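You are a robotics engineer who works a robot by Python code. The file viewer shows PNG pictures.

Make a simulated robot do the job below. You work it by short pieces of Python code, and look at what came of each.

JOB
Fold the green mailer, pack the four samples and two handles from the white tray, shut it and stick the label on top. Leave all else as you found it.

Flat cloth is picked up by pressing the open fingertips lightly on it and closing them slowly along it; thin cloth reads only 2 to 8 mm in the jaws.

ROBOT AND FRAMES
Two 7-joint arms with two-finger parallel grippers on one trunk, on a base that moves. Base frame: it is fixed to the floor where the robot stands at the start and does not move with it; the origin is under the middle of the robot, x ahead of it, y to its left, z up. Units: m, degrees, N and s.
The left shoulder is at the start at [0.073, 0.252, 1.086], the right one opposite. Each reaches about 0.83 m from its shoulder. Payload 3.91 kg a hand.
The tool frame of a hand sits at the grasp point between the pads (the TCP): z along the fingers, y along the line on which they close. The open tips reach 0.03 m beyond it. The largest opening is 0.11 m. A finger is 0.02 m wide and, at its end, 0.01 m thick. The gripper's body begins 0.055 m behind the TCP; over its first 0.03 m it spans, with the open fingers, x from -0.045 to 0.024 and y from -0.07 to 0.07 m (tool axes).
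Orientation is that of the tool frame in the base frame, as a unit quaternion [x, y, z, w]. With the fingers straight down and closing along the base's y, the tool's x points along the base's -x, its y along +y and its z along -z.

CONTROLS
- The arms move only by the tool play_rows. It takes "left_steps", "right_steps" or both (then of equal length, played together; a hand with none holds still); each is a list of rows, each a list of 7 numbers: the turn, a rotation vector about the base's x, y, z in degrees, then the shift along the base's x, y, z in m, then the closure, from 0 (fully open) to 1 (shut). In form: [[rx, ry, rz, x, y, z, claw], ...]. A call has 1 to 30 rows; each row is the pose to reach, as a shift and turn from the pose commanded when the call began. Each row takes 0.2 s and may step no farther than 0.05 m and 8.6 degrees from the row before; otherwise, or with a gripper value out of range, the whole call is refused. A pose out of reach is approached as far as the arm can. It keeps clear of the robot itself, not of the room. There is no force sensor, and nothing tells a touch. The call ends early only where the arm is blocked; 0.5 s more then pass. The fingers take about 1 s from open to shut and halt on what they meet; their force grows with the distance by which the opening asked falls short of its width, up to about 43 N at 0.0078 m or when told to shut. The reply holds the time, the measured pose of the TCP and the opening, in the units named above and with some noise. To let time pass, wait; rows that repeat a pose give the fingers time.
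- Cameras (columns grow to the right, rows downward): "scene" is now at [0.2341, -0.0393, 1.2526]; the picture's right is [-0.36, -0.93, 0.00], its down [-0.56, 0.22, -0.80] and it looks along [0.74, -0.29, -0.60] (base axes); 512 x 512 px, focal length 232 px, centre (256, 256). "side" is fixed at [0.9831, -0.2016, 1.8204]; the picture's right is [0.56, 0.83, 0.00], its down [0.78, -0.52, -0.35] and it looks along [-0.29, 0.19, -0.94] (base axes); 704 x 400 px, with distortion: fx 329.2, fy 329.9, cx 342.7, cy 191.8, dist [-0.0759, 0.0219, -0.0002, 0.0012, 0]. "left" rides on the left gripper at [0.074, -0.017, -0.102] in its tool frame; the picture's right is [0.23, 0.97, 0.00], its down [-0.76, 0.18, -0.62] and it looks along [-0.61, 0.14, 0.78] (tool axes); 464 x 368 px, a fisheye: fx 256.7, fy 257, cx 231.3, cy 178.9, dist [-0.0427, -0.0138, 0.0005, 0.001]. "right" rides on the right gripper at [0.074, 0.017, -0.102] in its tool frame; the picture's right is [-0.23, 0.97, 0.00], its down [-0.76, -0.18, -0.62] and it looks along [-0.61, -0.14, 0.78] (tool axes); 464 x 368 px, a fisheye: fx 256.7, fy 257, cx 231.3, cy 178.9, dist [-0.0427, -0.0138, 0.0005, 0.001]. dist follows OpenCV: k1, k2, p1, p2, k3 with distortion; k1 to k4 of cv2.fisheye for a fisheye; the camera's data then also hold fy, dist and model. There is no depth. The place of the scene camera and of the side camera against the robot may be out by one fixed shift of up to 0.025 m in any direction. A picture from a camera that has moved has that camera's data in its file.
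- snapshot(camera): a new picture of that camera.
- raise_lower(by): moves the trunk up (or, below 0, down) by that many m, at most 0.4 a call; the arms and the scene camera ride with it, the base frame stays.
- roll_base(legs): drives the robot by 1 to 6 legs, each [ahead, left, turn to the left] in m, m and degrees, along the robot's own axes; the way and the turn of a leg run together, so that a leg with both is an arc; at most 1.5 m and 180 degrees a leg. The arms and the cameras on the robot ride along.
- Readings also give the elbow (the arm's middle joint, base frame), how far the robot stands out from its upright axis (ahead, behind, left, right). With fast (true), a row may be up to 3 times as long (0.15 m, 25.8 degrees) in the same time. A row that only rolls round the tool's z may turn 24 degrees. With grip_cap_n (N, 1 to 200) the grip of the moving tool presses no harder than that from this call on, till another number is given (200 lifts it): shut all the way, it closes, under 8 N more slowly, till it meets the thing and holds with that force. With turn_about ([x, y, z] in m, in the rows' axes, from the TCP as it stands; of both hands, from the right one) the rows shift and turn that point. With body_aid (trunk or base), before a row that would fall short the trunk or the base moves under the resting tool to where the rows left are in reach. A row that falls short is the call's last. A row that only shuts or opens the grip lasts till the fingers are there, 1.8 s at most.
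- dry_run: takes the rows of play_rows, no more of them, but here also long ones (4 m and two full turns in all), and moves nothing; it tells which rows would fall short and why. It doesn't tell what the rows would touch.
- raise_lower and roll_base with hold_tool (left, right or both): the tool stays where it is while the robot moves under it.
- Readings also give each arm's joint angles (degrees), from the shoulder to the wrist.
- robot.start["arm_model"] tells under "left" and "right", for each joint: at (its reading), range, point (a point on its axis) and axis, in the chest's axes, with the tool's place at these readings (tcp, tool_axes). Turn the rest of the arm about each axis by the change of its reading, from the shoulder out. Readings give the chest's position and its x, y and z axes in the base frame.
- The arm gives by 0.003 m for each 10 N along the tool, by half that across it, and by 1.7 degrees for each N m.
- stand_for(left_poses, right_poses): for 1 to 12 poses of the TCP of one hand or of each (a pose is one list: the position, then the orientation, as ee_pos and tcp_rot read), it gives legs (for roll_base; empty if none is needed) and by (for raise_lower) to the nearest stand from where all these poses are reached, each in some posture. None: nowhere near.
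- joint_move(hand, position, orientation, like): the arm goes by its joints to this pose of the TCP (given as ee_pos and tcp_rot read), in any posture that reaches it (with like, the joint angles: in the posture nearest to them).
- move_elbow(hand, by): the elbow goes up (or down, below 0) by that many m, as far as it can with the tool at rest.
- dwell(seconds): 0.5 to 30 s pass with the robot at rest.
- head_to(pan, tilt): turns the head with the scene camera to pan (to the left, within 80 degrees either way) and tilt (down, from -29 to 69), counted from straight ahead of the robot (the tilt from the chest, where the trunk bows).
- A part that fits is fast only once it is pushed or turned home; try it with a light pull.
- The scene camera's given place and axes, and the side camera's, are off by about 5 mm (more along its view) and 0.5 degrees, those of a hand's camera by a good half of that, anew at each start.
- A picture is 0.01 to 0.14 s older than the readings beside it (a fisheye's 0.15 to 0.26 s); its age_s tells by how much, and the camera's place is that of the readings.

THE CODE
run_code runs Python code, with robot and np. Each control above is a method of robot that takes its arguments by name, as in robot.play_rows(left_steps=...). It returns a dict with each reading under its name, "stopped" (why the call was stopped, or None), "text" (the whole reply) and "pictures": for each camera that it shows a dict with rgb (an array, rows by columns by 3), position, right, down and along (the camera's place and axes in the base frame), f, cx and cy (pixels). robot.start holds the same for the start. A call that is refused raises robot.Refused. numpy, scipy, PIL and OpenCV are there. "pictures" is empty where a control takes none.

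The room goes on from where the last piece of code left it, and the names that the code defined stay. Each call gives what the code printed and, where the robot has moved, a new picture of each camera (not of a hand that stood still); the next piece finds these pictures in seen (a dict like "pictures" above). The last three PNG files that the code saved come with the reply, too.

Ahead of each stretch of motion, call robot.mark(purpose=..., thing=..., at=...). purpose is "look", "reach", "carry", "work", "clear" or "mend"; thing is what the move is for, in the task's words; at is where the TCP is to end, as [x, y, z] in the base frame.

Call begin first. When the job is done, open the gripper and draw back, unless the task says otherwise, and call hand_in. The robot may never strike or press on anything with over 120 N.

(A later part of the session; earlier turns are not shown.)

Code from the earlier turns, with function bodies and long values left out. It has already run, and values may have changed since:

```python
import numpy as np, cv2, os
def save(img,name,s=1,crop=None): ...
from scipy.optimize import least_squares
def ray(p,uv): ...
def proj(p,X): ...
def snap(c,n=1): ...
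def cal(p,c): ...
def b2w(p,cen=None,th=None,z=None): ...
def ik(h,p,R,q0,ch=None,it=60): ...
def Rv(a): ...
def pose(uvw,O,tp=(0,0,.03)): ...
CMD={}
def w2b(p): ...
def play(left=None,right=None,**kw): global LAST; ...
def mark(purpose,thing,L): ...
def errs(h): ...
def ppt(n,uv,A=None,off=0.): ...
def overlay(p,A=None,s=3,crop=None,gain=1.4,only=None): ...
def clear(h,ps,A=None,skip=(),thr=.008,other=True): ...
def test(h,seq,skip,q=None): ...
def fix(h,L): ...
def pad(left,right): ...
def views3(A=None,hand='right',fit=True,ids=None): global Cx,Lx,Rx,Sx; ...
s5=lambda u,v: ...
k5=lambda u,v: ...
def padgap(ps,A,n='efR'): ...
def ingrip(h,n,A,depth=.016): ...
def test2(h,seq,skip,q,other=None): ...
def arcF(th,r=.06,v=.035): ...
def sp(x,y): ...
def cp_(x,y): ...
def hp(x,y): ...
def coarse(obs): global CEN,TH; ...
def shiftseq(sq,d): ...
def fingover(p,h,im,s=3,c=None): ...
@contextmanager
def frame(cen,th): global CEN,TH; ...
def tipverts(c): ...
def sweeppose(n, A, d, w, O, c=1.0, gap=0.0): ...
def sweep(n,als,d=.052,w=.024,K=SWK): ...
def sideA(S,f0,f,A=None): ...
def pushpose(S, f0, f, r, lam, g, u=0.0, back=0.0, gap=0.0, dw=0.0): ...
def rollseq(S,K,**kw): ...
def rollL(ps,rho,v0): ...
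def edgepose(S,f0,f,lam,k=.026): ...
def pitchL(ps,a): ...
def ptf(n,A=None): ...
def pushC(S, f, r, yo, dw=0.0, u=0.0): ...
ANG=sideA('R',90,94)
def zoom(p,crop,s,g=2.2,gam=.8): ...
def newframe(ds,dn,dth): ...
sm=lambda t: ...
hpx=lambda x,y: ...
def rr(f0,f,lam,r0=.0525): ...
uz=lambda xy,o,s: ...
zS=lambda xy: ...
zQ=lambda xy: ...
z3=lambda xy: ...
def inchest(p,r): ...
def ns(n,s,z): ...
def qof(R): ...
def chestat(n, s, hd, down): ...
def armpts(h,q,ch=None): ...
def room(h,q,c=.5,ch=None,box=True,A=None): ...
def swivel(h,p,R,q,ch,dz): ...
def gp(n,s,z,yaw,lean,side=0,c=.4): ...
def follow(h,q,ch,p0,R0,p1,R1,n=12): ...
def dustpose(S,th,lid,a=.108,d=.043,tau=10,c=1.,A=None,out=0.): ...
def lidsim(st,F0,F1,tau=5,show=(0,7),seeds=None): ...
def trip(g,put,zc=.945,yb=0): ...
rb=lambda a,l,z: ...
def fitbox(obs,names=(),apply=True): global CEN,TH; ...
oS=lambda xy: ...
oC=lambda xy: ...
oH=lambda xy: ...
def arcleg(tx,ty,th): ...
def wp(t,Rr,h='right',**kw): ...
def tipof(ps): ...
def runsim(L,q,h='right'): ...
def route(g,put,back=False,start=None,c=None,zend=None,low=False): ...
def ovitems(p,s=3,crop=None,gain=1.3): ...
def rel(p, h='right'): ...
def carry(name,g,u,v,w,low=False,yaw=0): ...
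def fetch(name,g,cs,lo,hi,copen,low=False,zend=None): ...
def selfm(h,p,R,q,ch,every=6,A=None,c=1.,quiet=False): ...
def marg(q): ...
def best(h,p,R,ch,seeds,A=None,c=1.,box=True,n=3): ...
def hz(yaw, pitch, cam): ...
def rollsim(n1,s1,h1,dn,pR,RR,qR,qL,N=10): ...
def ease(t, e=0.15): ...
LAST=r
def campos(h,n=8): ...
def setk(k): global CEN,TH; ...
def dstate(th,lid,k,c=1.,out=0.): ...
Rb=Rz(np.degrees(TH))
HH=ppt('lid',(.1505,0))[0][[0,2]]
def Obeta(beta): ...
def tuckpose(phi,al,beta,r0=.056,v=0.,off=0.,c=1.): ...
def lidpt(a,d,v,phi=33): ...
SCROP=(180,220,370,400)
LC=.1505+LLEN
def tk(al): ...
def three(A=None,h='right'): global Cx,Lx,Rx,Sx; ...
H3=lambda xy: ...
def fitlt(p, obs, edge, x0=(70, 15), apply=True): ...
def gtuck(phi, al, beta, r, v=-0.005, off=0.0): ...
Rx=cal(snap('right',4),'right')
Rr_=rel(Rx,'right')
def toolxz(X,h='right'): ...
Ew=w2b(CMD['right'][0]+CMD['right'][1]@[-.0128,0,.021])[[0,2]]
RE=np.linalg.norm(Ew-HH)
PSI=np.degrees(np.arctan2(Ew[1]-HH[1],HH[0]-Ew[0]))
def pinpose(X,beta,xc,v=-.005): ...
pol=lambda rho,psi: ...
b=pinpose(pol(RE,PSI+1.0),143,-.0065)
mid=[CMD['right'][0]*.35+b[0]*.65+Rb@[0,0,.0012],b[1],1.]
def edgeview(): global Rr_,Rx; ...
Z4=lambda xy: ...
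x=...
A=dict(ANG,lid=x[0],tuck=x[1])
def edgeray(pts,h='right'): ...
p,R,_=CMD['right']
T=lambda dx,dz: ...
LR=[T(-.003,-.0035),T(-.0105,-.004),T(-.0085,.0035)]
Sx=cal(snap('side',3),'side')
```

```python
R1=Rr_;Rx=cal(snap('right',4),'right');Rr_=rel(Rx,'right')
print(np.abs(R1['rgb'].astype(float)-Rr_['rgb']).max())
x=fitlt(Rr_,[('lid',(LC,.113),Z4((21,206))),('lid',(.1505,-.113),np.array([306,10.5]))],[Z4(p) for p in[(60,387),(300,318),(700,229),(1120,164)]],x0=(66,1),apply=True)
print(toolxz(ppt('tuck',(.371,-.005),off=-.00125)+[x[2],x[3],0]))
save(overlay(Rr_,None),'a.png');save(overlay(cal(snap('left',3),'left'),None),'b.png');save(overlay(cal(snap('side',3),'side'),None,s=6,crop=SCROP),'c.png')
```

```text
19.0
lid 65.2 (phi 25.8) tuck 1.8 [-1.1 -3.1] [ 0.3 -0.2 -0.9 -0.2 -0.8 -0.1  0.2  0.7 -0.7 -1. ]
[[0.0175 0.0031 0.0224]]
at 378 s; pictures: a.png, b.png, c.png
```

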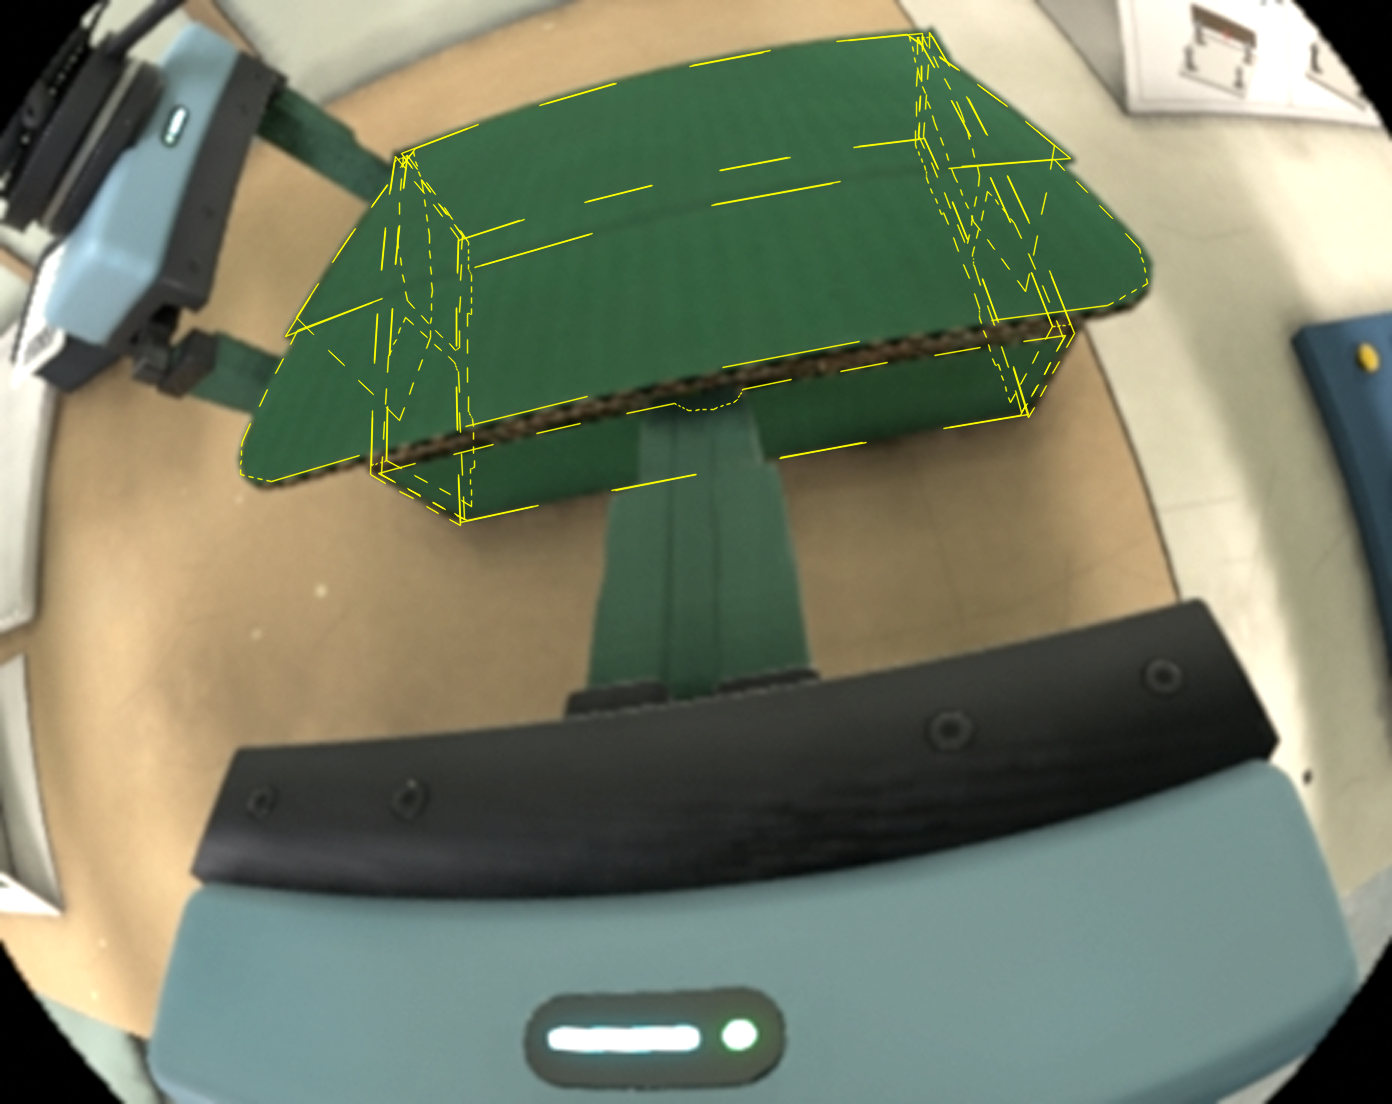

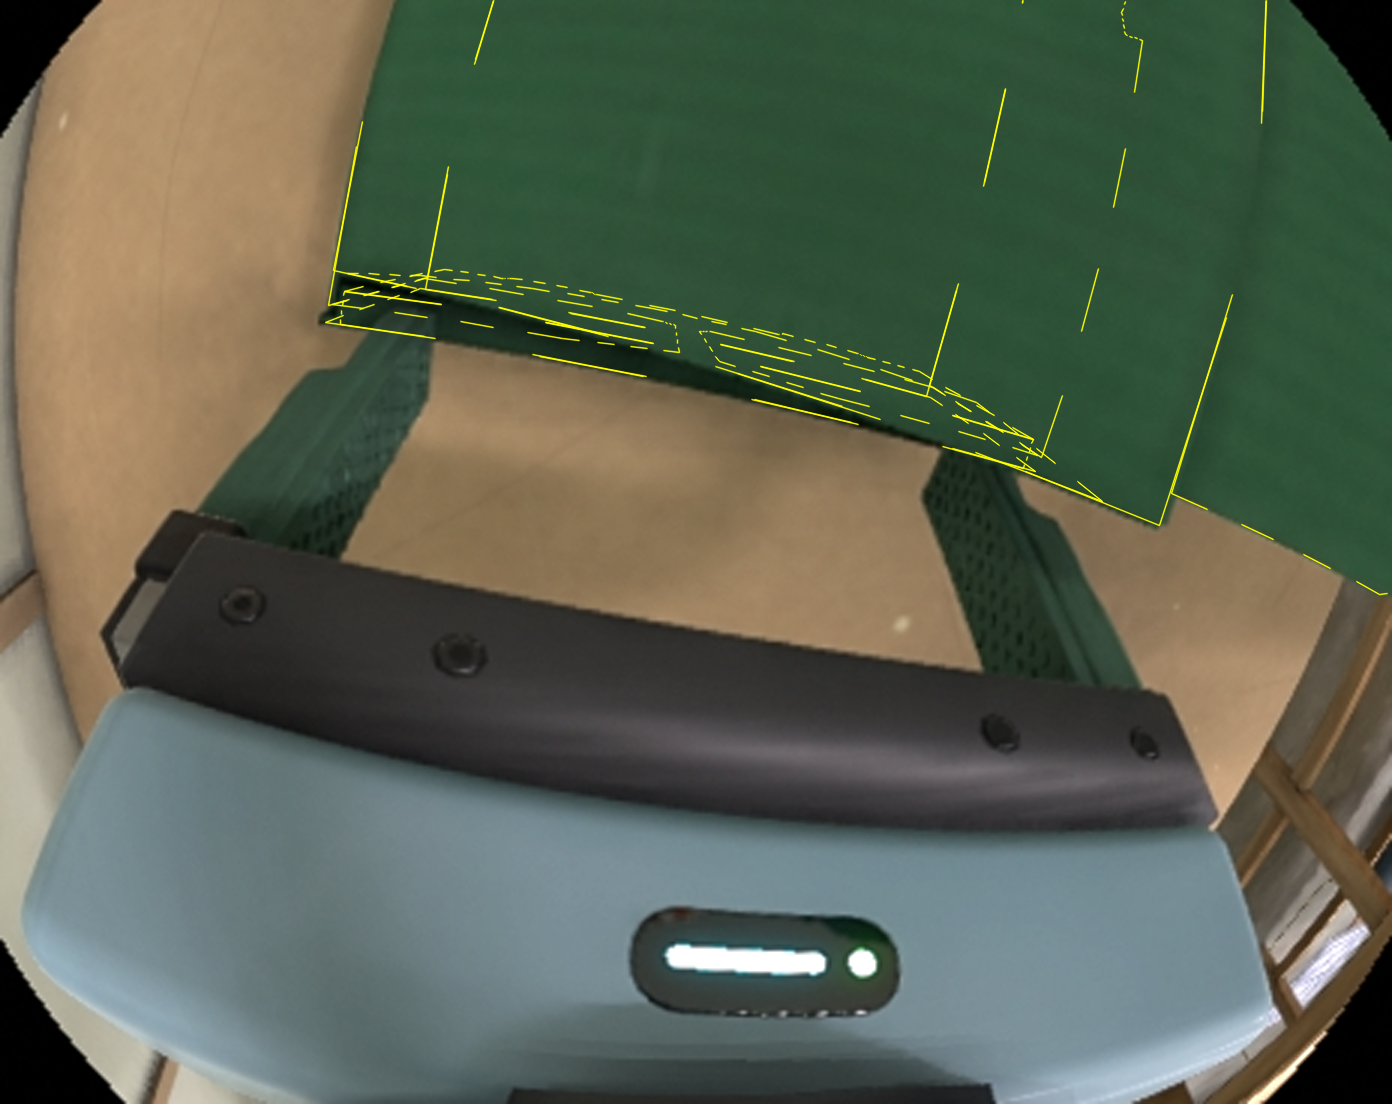

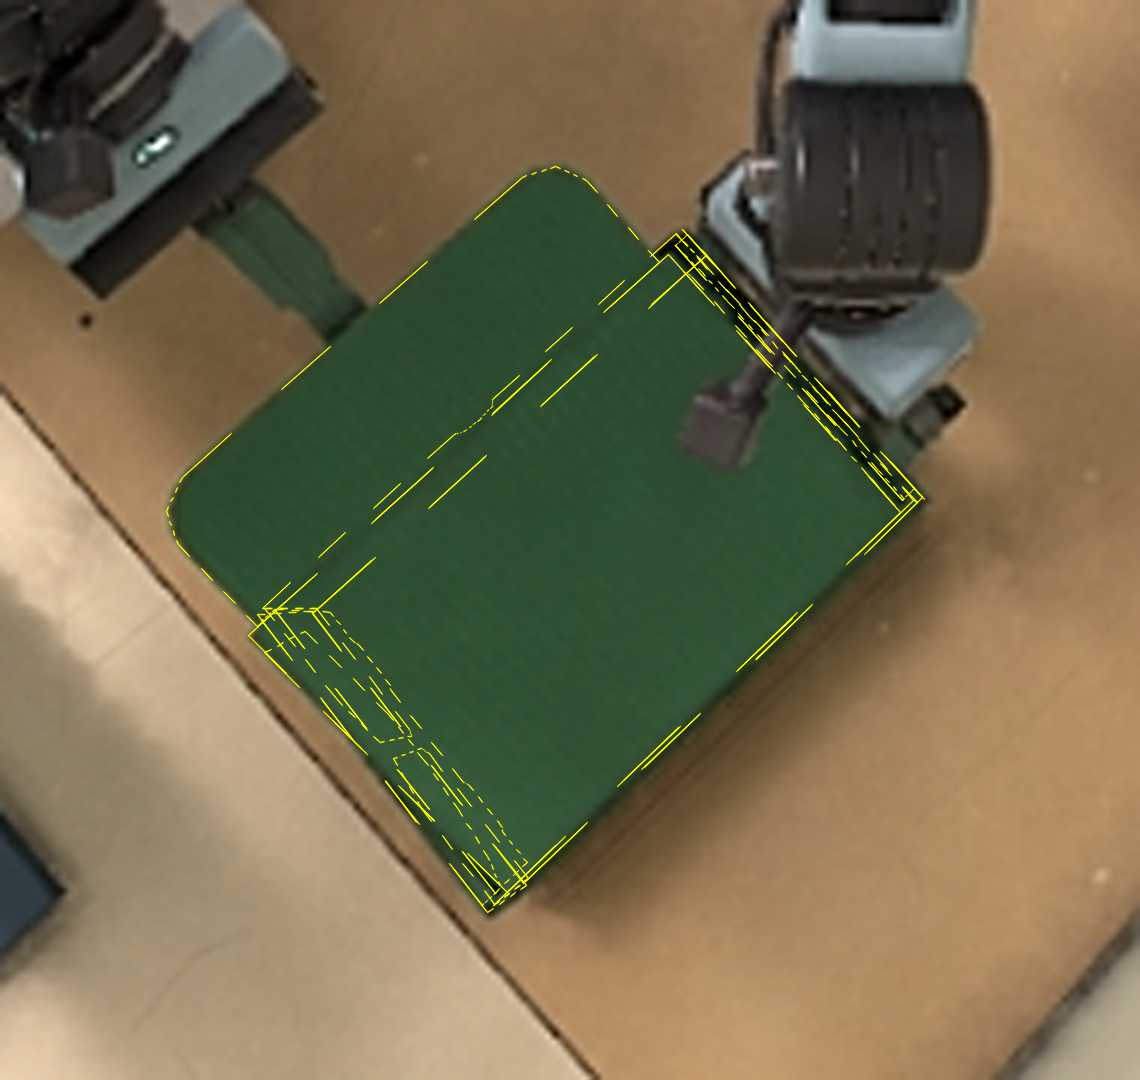

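```python
Ew=w2b(CMD['right'][0]+CMD['right'][1]@[.0175,0,.0224])[[0,2]];RE=np.linalg.norm(Ew-HH);PSI=np.degrees(np.arctan2(Ew[1]-HH[1],HH[0]-Ew[0]));print(Ew,RE,PSI)
VT=.035;XC=-.004
p,R,_=CMD['right']
LR=[[p+R@[.001,0,-.012]+Rb@[0,.004,0],R,1.],pinpose(pol(RE+.009,PSI-1.5),143,XC,v=.018),pinpose(pol(RE+.005,PSI),143,XC,v=VT-.001),pinpose(pol(RE-.002,PSI),143,XC,v=VT)]
q=np.array(LAST['right_joint angles'])
for x in LR:
    q,e=ik('right',x[0],x[1],q);print(w2b(tipof(x)).round(4),q.round(0),'%.3f'%e,{k:v for k,v in room('right',q,x[2]).items() if v<.1},clear('right',x,thr=.012))
mark('mend','tuck flap of the mailer',LR);play(right=LR);errs('right');errs('left')
edgeview()
```

```text
[-0.1206  0.1694] 0.22144838263072958 25.522314798944336
[-0.134  -0.001   0.1589] [ 134.    1. -102.  123. -126.  100.  123.] 0.000 {'torso': 0.032} {'tip+1/tuck': 7, 'tip-1/tuck': 7}
[-0.1288  0.018   0.171 ] [ 135.   -1. -100.  119. -125.   99.  121.] 0.000 {'torso': 0.032} {'tip+1/tuck': 7, 'tip-1/tuck': 7}
[-0.1227  0.034   0.1748] [ 135.   -3. -100.  115. -125.   98.  119.] 0.000 {'torso': 0.035} {'tip+1/tuck': 5, 'tip-1/tuck': 5}
[-0.1164  0.035   0.1717] [ 135.   -3. -100.  114. -125.   98.  118.] 0.000 {'torso': 0.042} {'tip+1/tuck': -2, 'tip-1/tuck': -2}
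t 378.8 stopped None {"right joints allow a turn about the tool's z of": [70.0, -130.0]}
left tip(box) [0.0009 0.1265 0.0743] err mm [0.8 1.6 4.4] deg [-0.5 -0.1  0.3] grip 0.1063 q [ 129   35 -111   83  -66   67  -49] elbow [ 0.58 -0.02  1.18]
right tip(box) [-0.1181  0.0347  0.1727] err mm [-1.8 -0.4  0.9] deg [-0.  -0.   0.1] grip 0.0002 q [ 135   -4 -101  114 -125   98  119] elbow [ 0.71 -0.62  1.23]
right err mm [[-1.8, -0.4, 0.9], [-2.6, 0.0, 0.8], [-2.2, -0.7, 1.2]] [-2.2 -0.3  1. ] deg [[-0.0, -0.0, 0.1], [0.0, 0.1, 0.1], [-0.0, -0.1, 0.0]]
left err mm [[0.8, 1.6, 4.4], [0.6, 0.6, 5.0], [1.4, 1.6, 4.5]] [0.9 1.2 4.7] deg [[-0.5, -0.1, 0.3], [-0.4, 0.1, 0.2], [-0.4, -0.0, 0.3]]
at 379 s; pictures: scene, right, side, a.png
```

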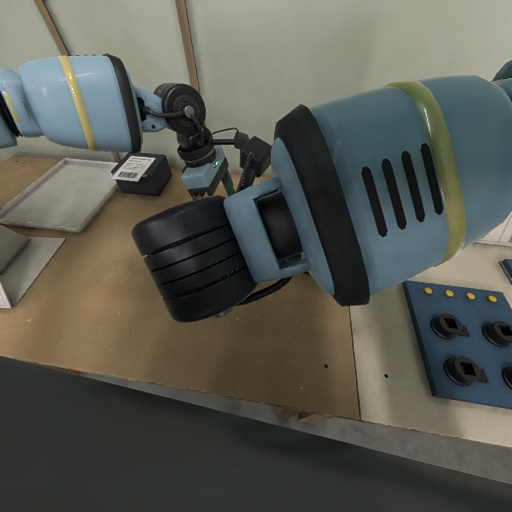

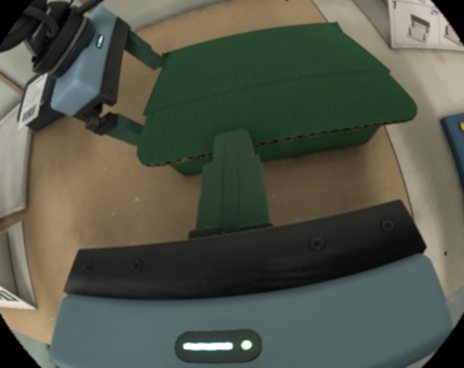

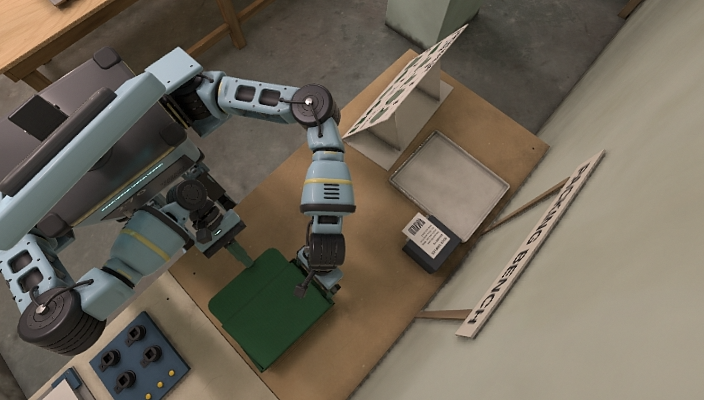

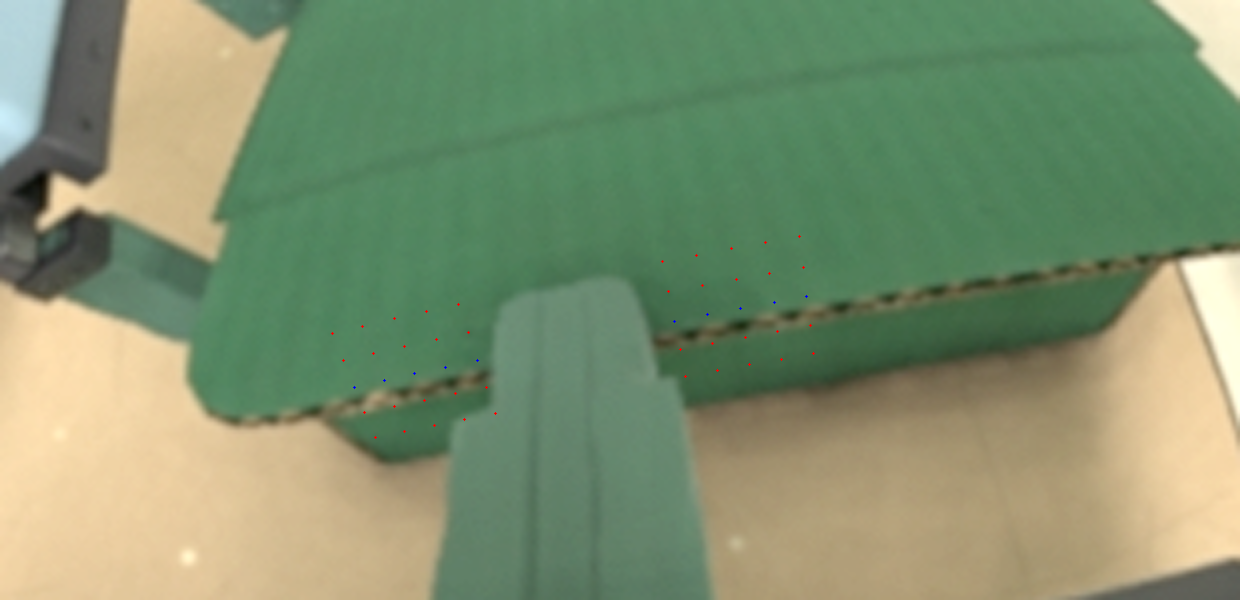

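```python
LR=[pinpose(pol(RE-a,PSI-b),143,XC,v=VT) for a,b in((.005,.7),(.0075,2.),(.01,4.),(.012,6.5))]
mark('work','tuck flap of the mailer',LR);play(right=LR);errs('right');errs('left')
edgeview()
A=dict(ANG,lid=91-27,tuck=26)
save(overlay(Rr_,A),'b.png');Sx=cal(snap('side',3),'side');save(overlay(Sx,A,s=6,crop=SCROP),'c.png')
```

```text
t 380.0 stopped None {"right joints allow a turn about the tool's z of": [70.0, -70.0]}
left tip(box) [0.001  0.1266 0.0743] err mm [0.9 1.6 4.4] deg [-0.5 -0.1  0.3] grip 0.1063 q [ 129   35 -111   83  -66   67  -49] elbow [ 0.59 -0.02  1.19]
right tip(box) [-0.121   0.0341  0.1478] err mm [-4.7 -0.9  2.3] deg [-0.  -0.   0.1] grip 0.0002 q [ 132   -5 -103  114 -128   97  121] elbow [ 0.72 -0.62  1.22]
right err mm [[-4.7, -0.9, 2.3], [-4.4, -1.2, 2.4], [-5.4, -0.7, 2.0]] [-4.8 -0.9  2.2] deg [[-0.0, -0.0, 0.1], [0.0, 0.2, 0.2], [-0.0, 0.0, 0.1]]
left err mm [[0.9, 1.6, 4.4], [0.6, 0.7, 5.0], [0.5, 0.7, 3.7]] [0.7 1.  4.4] deg [[-0.5, -0.1, 0.3], [-0.4, 0.1, 0.2], [-0.5, 0.1, 0.2]]
at 380 s; pictures: scene, right, side, a.png, b.png, c.png
```

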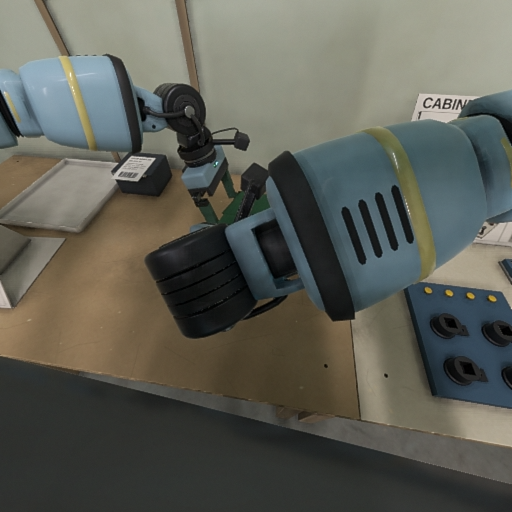

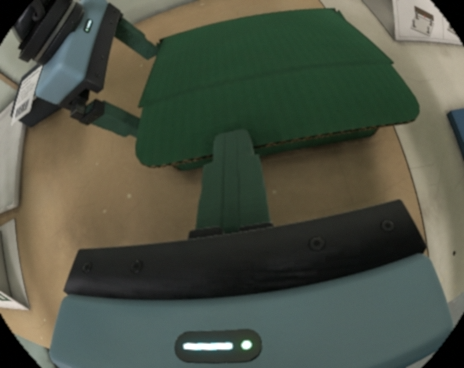

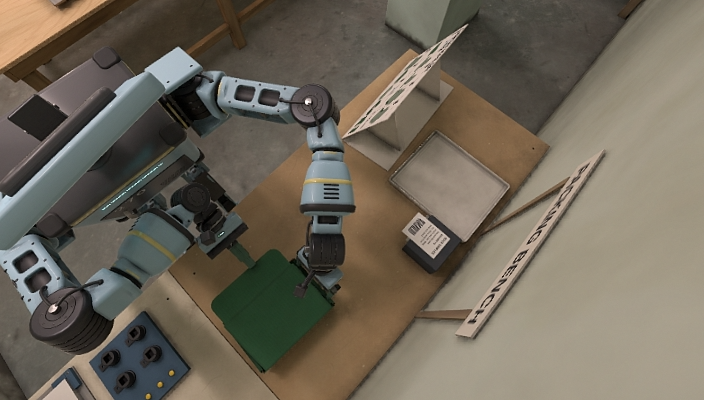

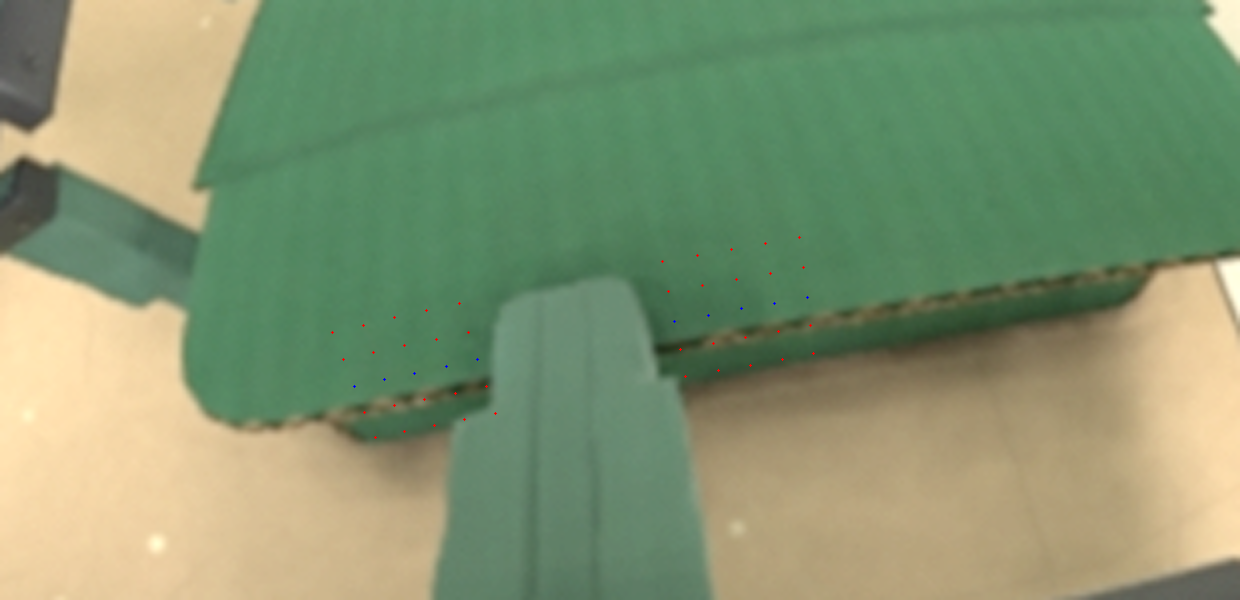

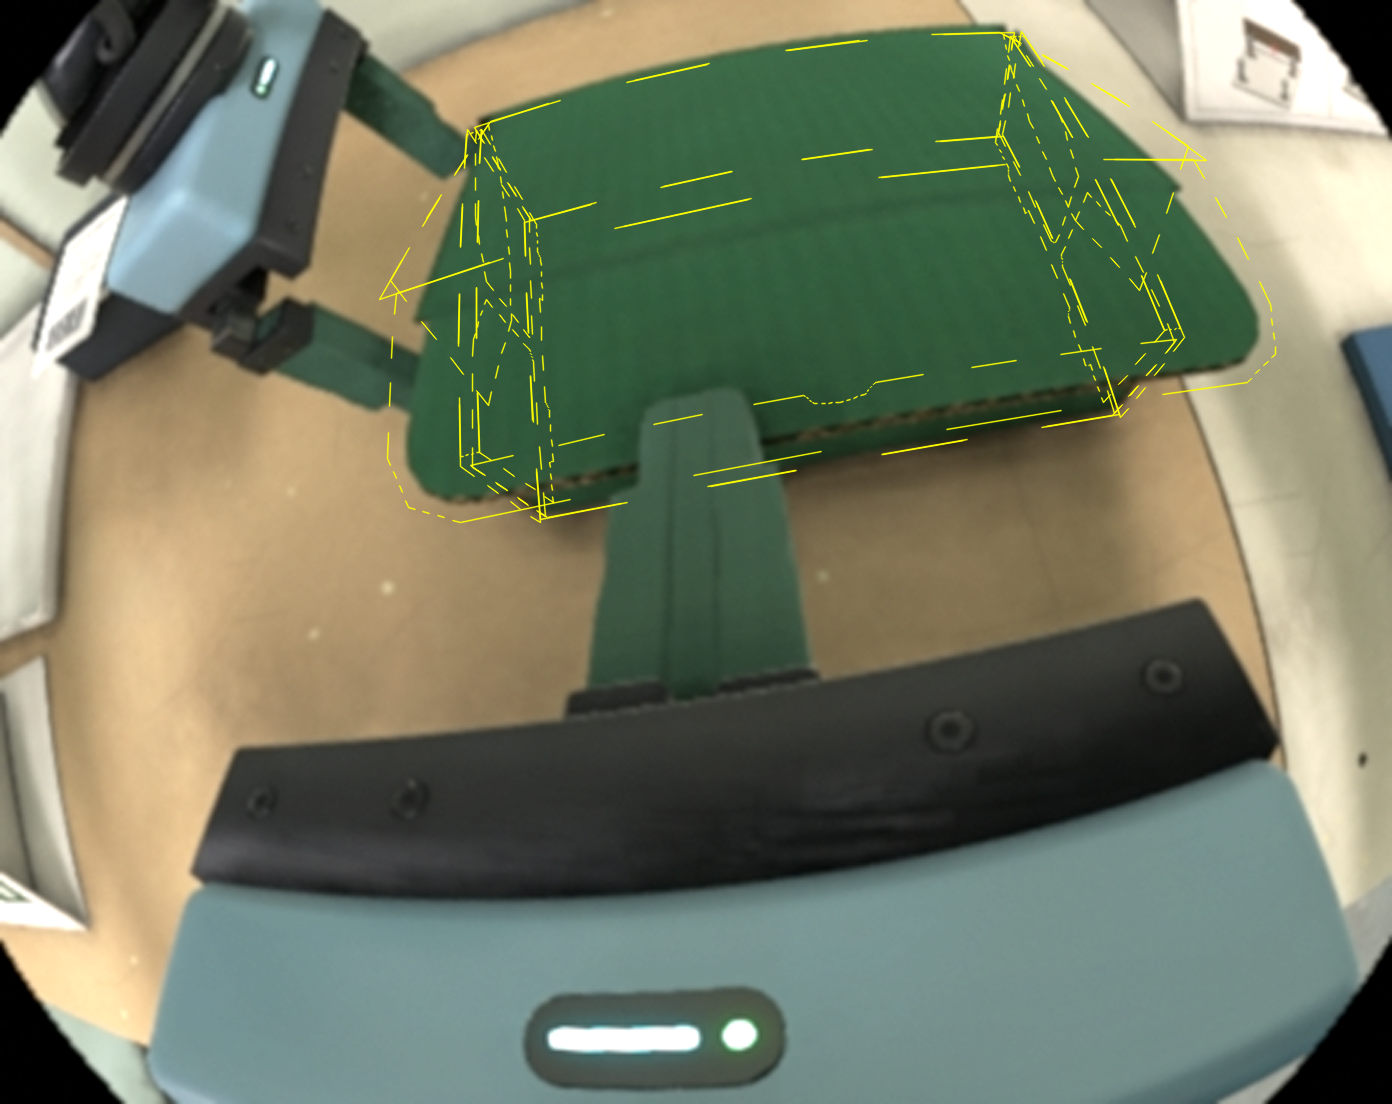

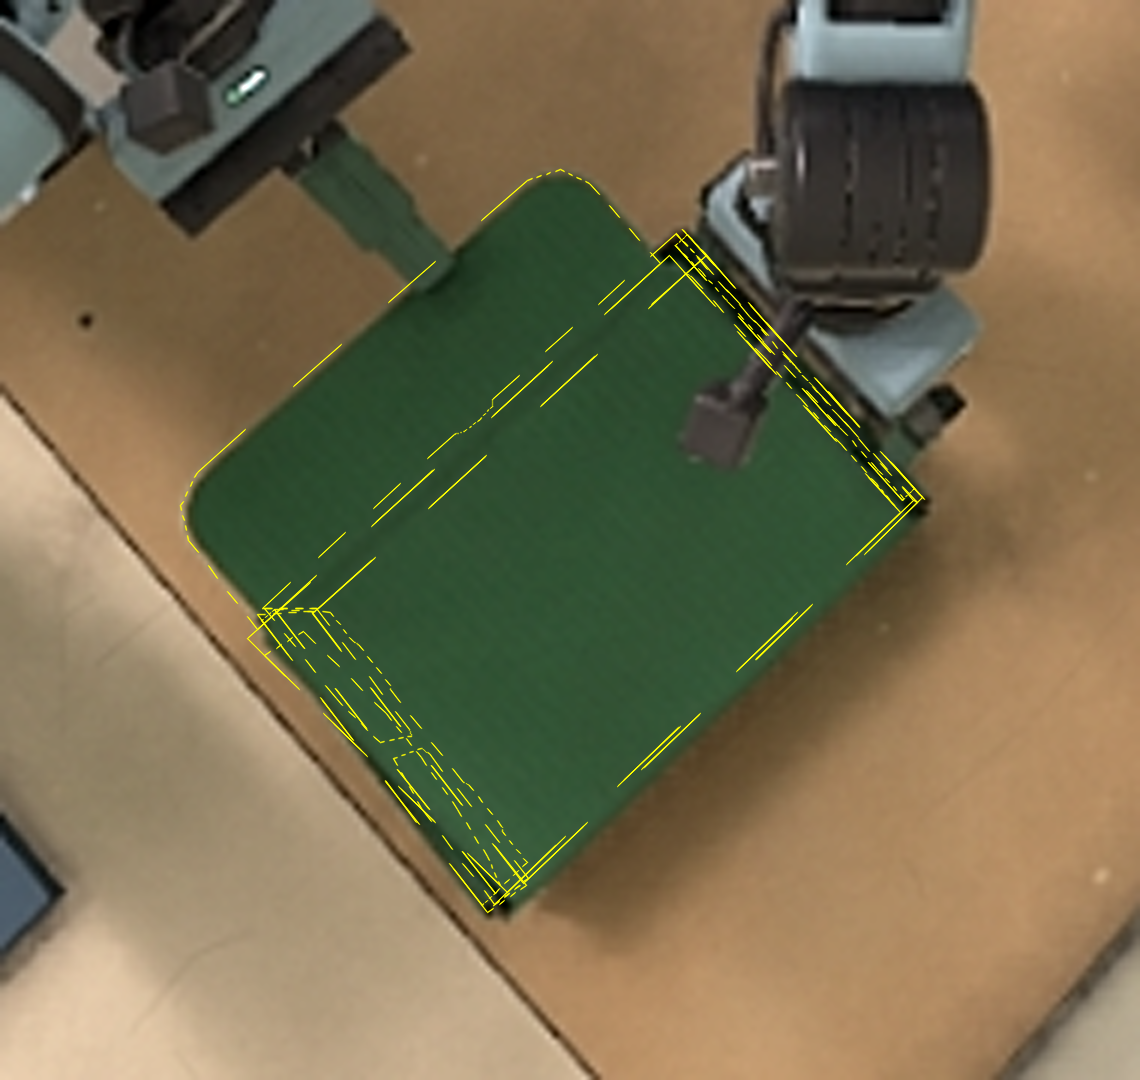

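```python
def fitblt(obs,edges,x0=None,apply=True,names=('back','lid','tuck'),sig=.001):
    # obs: (cam,panel,flat uv,pixel); edges: (cam,panel,flat u,pixel) on lines along v
    def f(x):
        A=dict(ANG);A.update(zip(names,x[3:]));d=np.array(x[:3])
        r=[proj(p,b2w(ppt(n,uv,A,off=-.00125)+d))[0]-px for p,n,uv,px in obs]
        for p,n,u0,px in edges:
            E=proj(p,b2w(ppt(n,[(u0,v) for v in np.linspace(-.125,.125,250)],A,off=-.00125)+d))
            i=min(np.argmin(np.linalg.norm(E-px,axis=1)),248);t=E[i+1]-E[i];t/=np.linalg.norm(t);r.append([(px-E[i])@[-t[1],t[0]]])
        return np.r_[np.concatenate(r),x[0]/sig*.5,x[1]/.003,x[2]/sig*.5]
    s=least_squares(f,np.r_[0,0,0,[ANG[n] for n in names] if x0 is None else x0],x_scale=np.r_[.001,.001,.001,np.ones(len(names))])
    A=dict(ANG);A.update(zip(names,s.x[3:]));print({n:round(float(A[n]),1) for n in names},'phi %.1f'%(180-A['back']-A['lid']),(s.x[:3]*1e3).round(1),s.fun.round(1))
    if apply: ANG.update(A)
    return A,s.x[:3]
Lx=cal(snap('left',3),'left')
save(zoom(Rx,(120,0,440,180),4,g=2.0),'a.png');save(overlay(Lx,None),'b.png');save(zoom(Sx,(200,240,350,385),8,g=2.6),'c.png')
```

```text
at 380 s; pictures: a.png, b.png, c.png
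```

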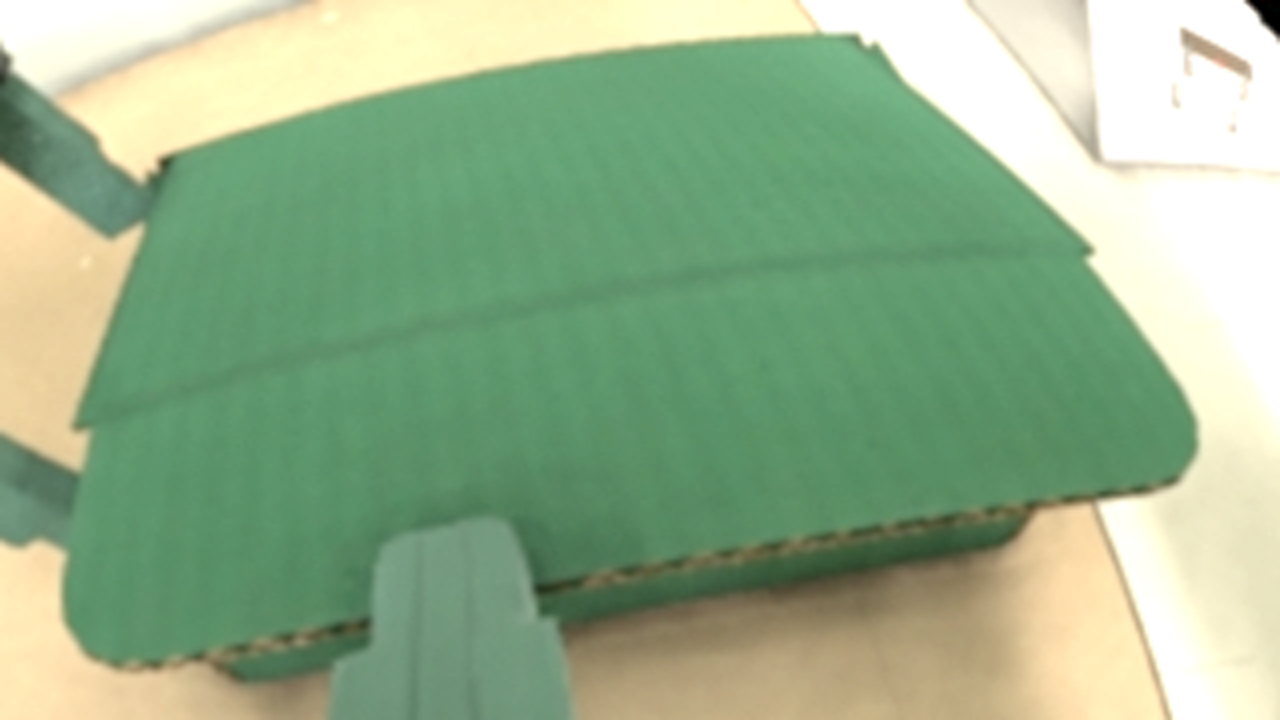

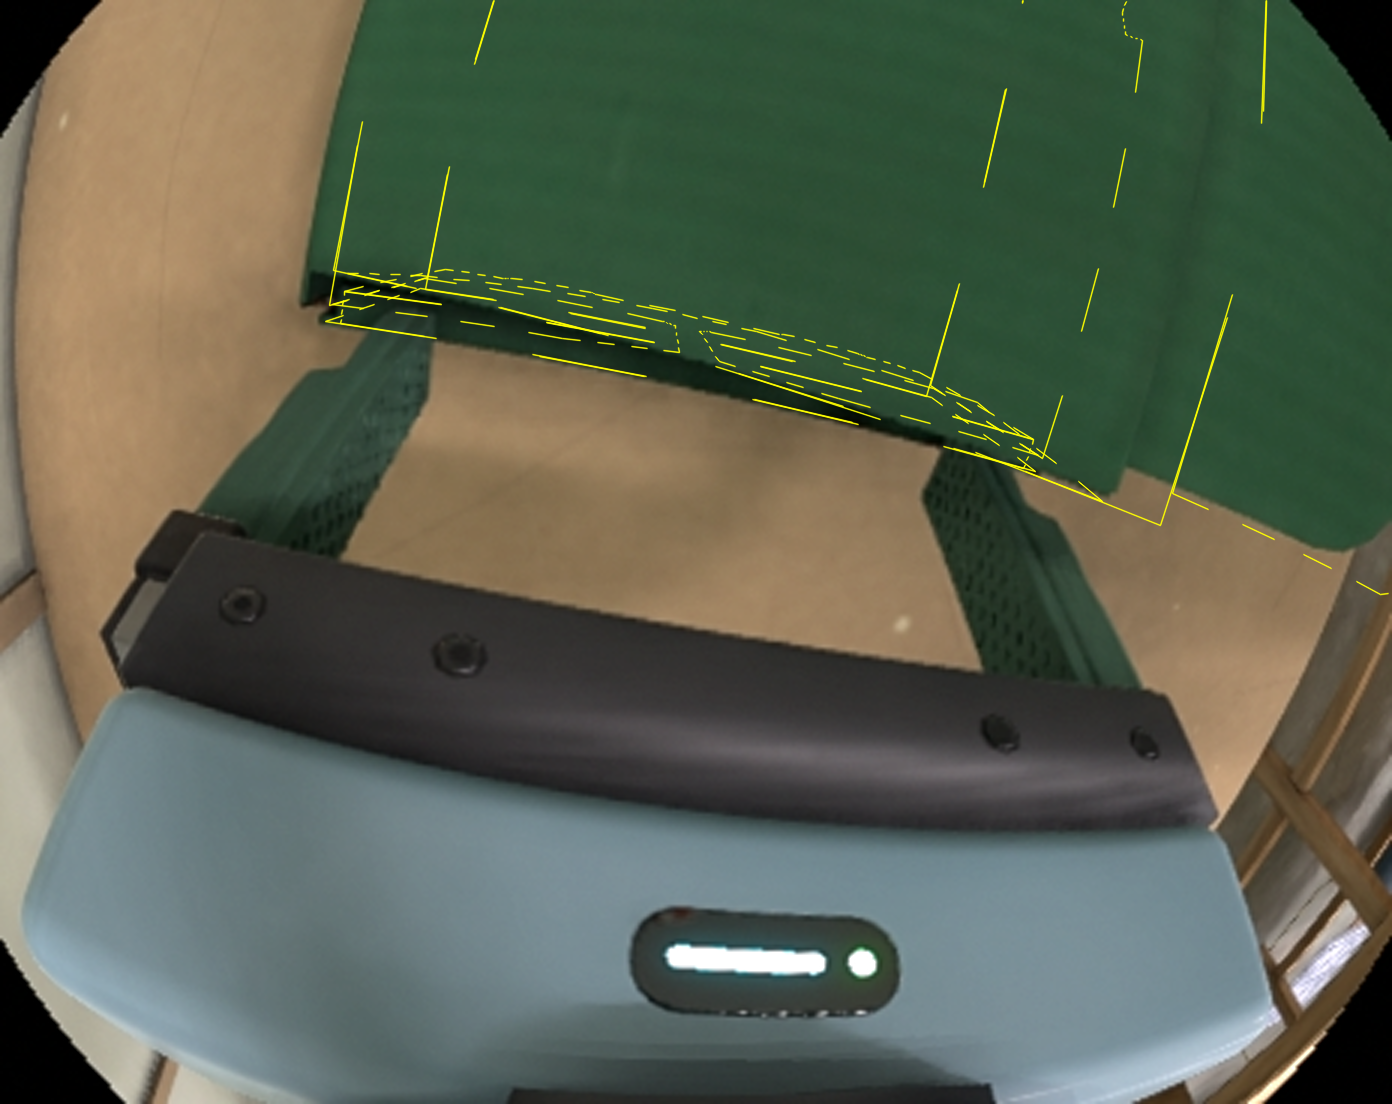

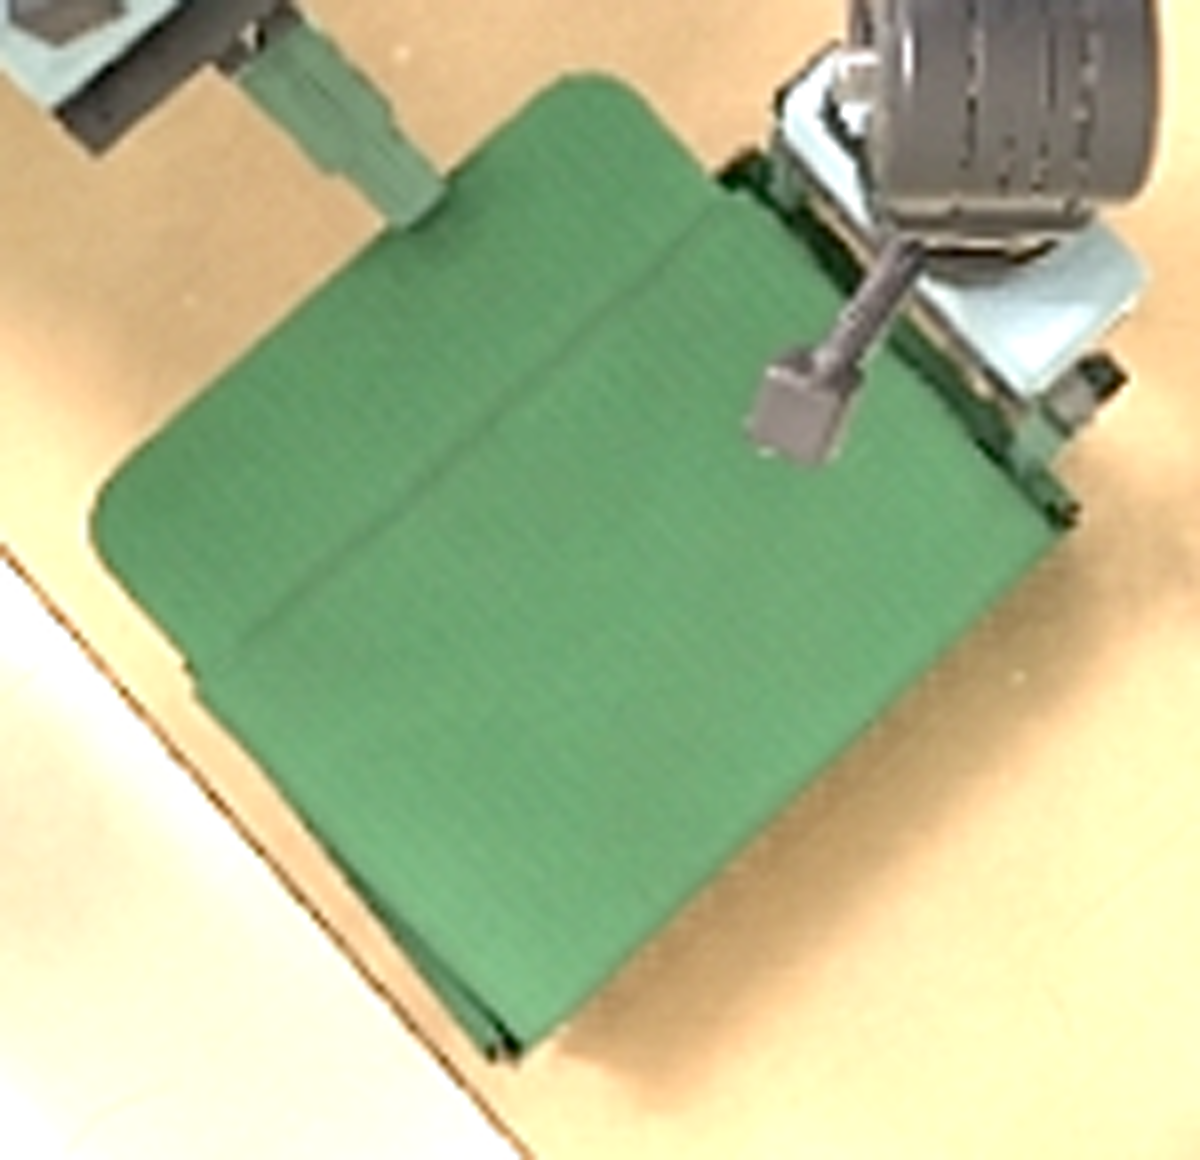

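```python
ZR=lambda xy:uz(xy,(120,0),4)
obs=[(Rx,'lid',(LC,.113),ZR((73,428))),(Rx,'lid',(LC,-.113),ZR((1096,251))),(Rx,'back',(.1505,-.1195),ZR((861,35))),(Rx,'back',(.1505,.1195),ZR((160,160))),
     (Lx,'back',(.1505,.1195),H3((300,305))),(Lx,'lid',(LC,.113),H3((1114,497)))]
edges=[(Rx,'tuck',.371,ZR(p)) for p in[(170,659),(350,620),(560,580),(1130,487)]]
A,d=fitblt(obs,edges,x0=(84,76,3))
print(toolxz(ppt('tuck',(.371,VT),off=-.00125)+d),'(commanded)')
save(overlay(Rx,None),'a.png');save(overlay(Lx,None),'b.png')
print(ppt('lid',(.1505,0)),ppt('tuck',(LC,0)),ppt('tuck',(.371,0)))
```

```text
{'back': 84.7, 'lid': 75.0, 'tuck': 4.9} phi 20.4 [-0.1 -0.7 -0.9] [-2.2  0.4  0.8  0.3 -0.8 -1.2 -1.1 -1.3  1.4 -1.6 -0.9 -0.3 -0.2  0.  -0.2  0.4 -0.1 -0.2 -0.4]
[[-0.0042  0.0007  0.0243]] (commanded)
[[0.0848 0.     0.0737]] [[-0.0608  0.      0.1277]] [[-0.1237  0.      0.1452]]
at 380 s; pictures: a.png, b.png
```

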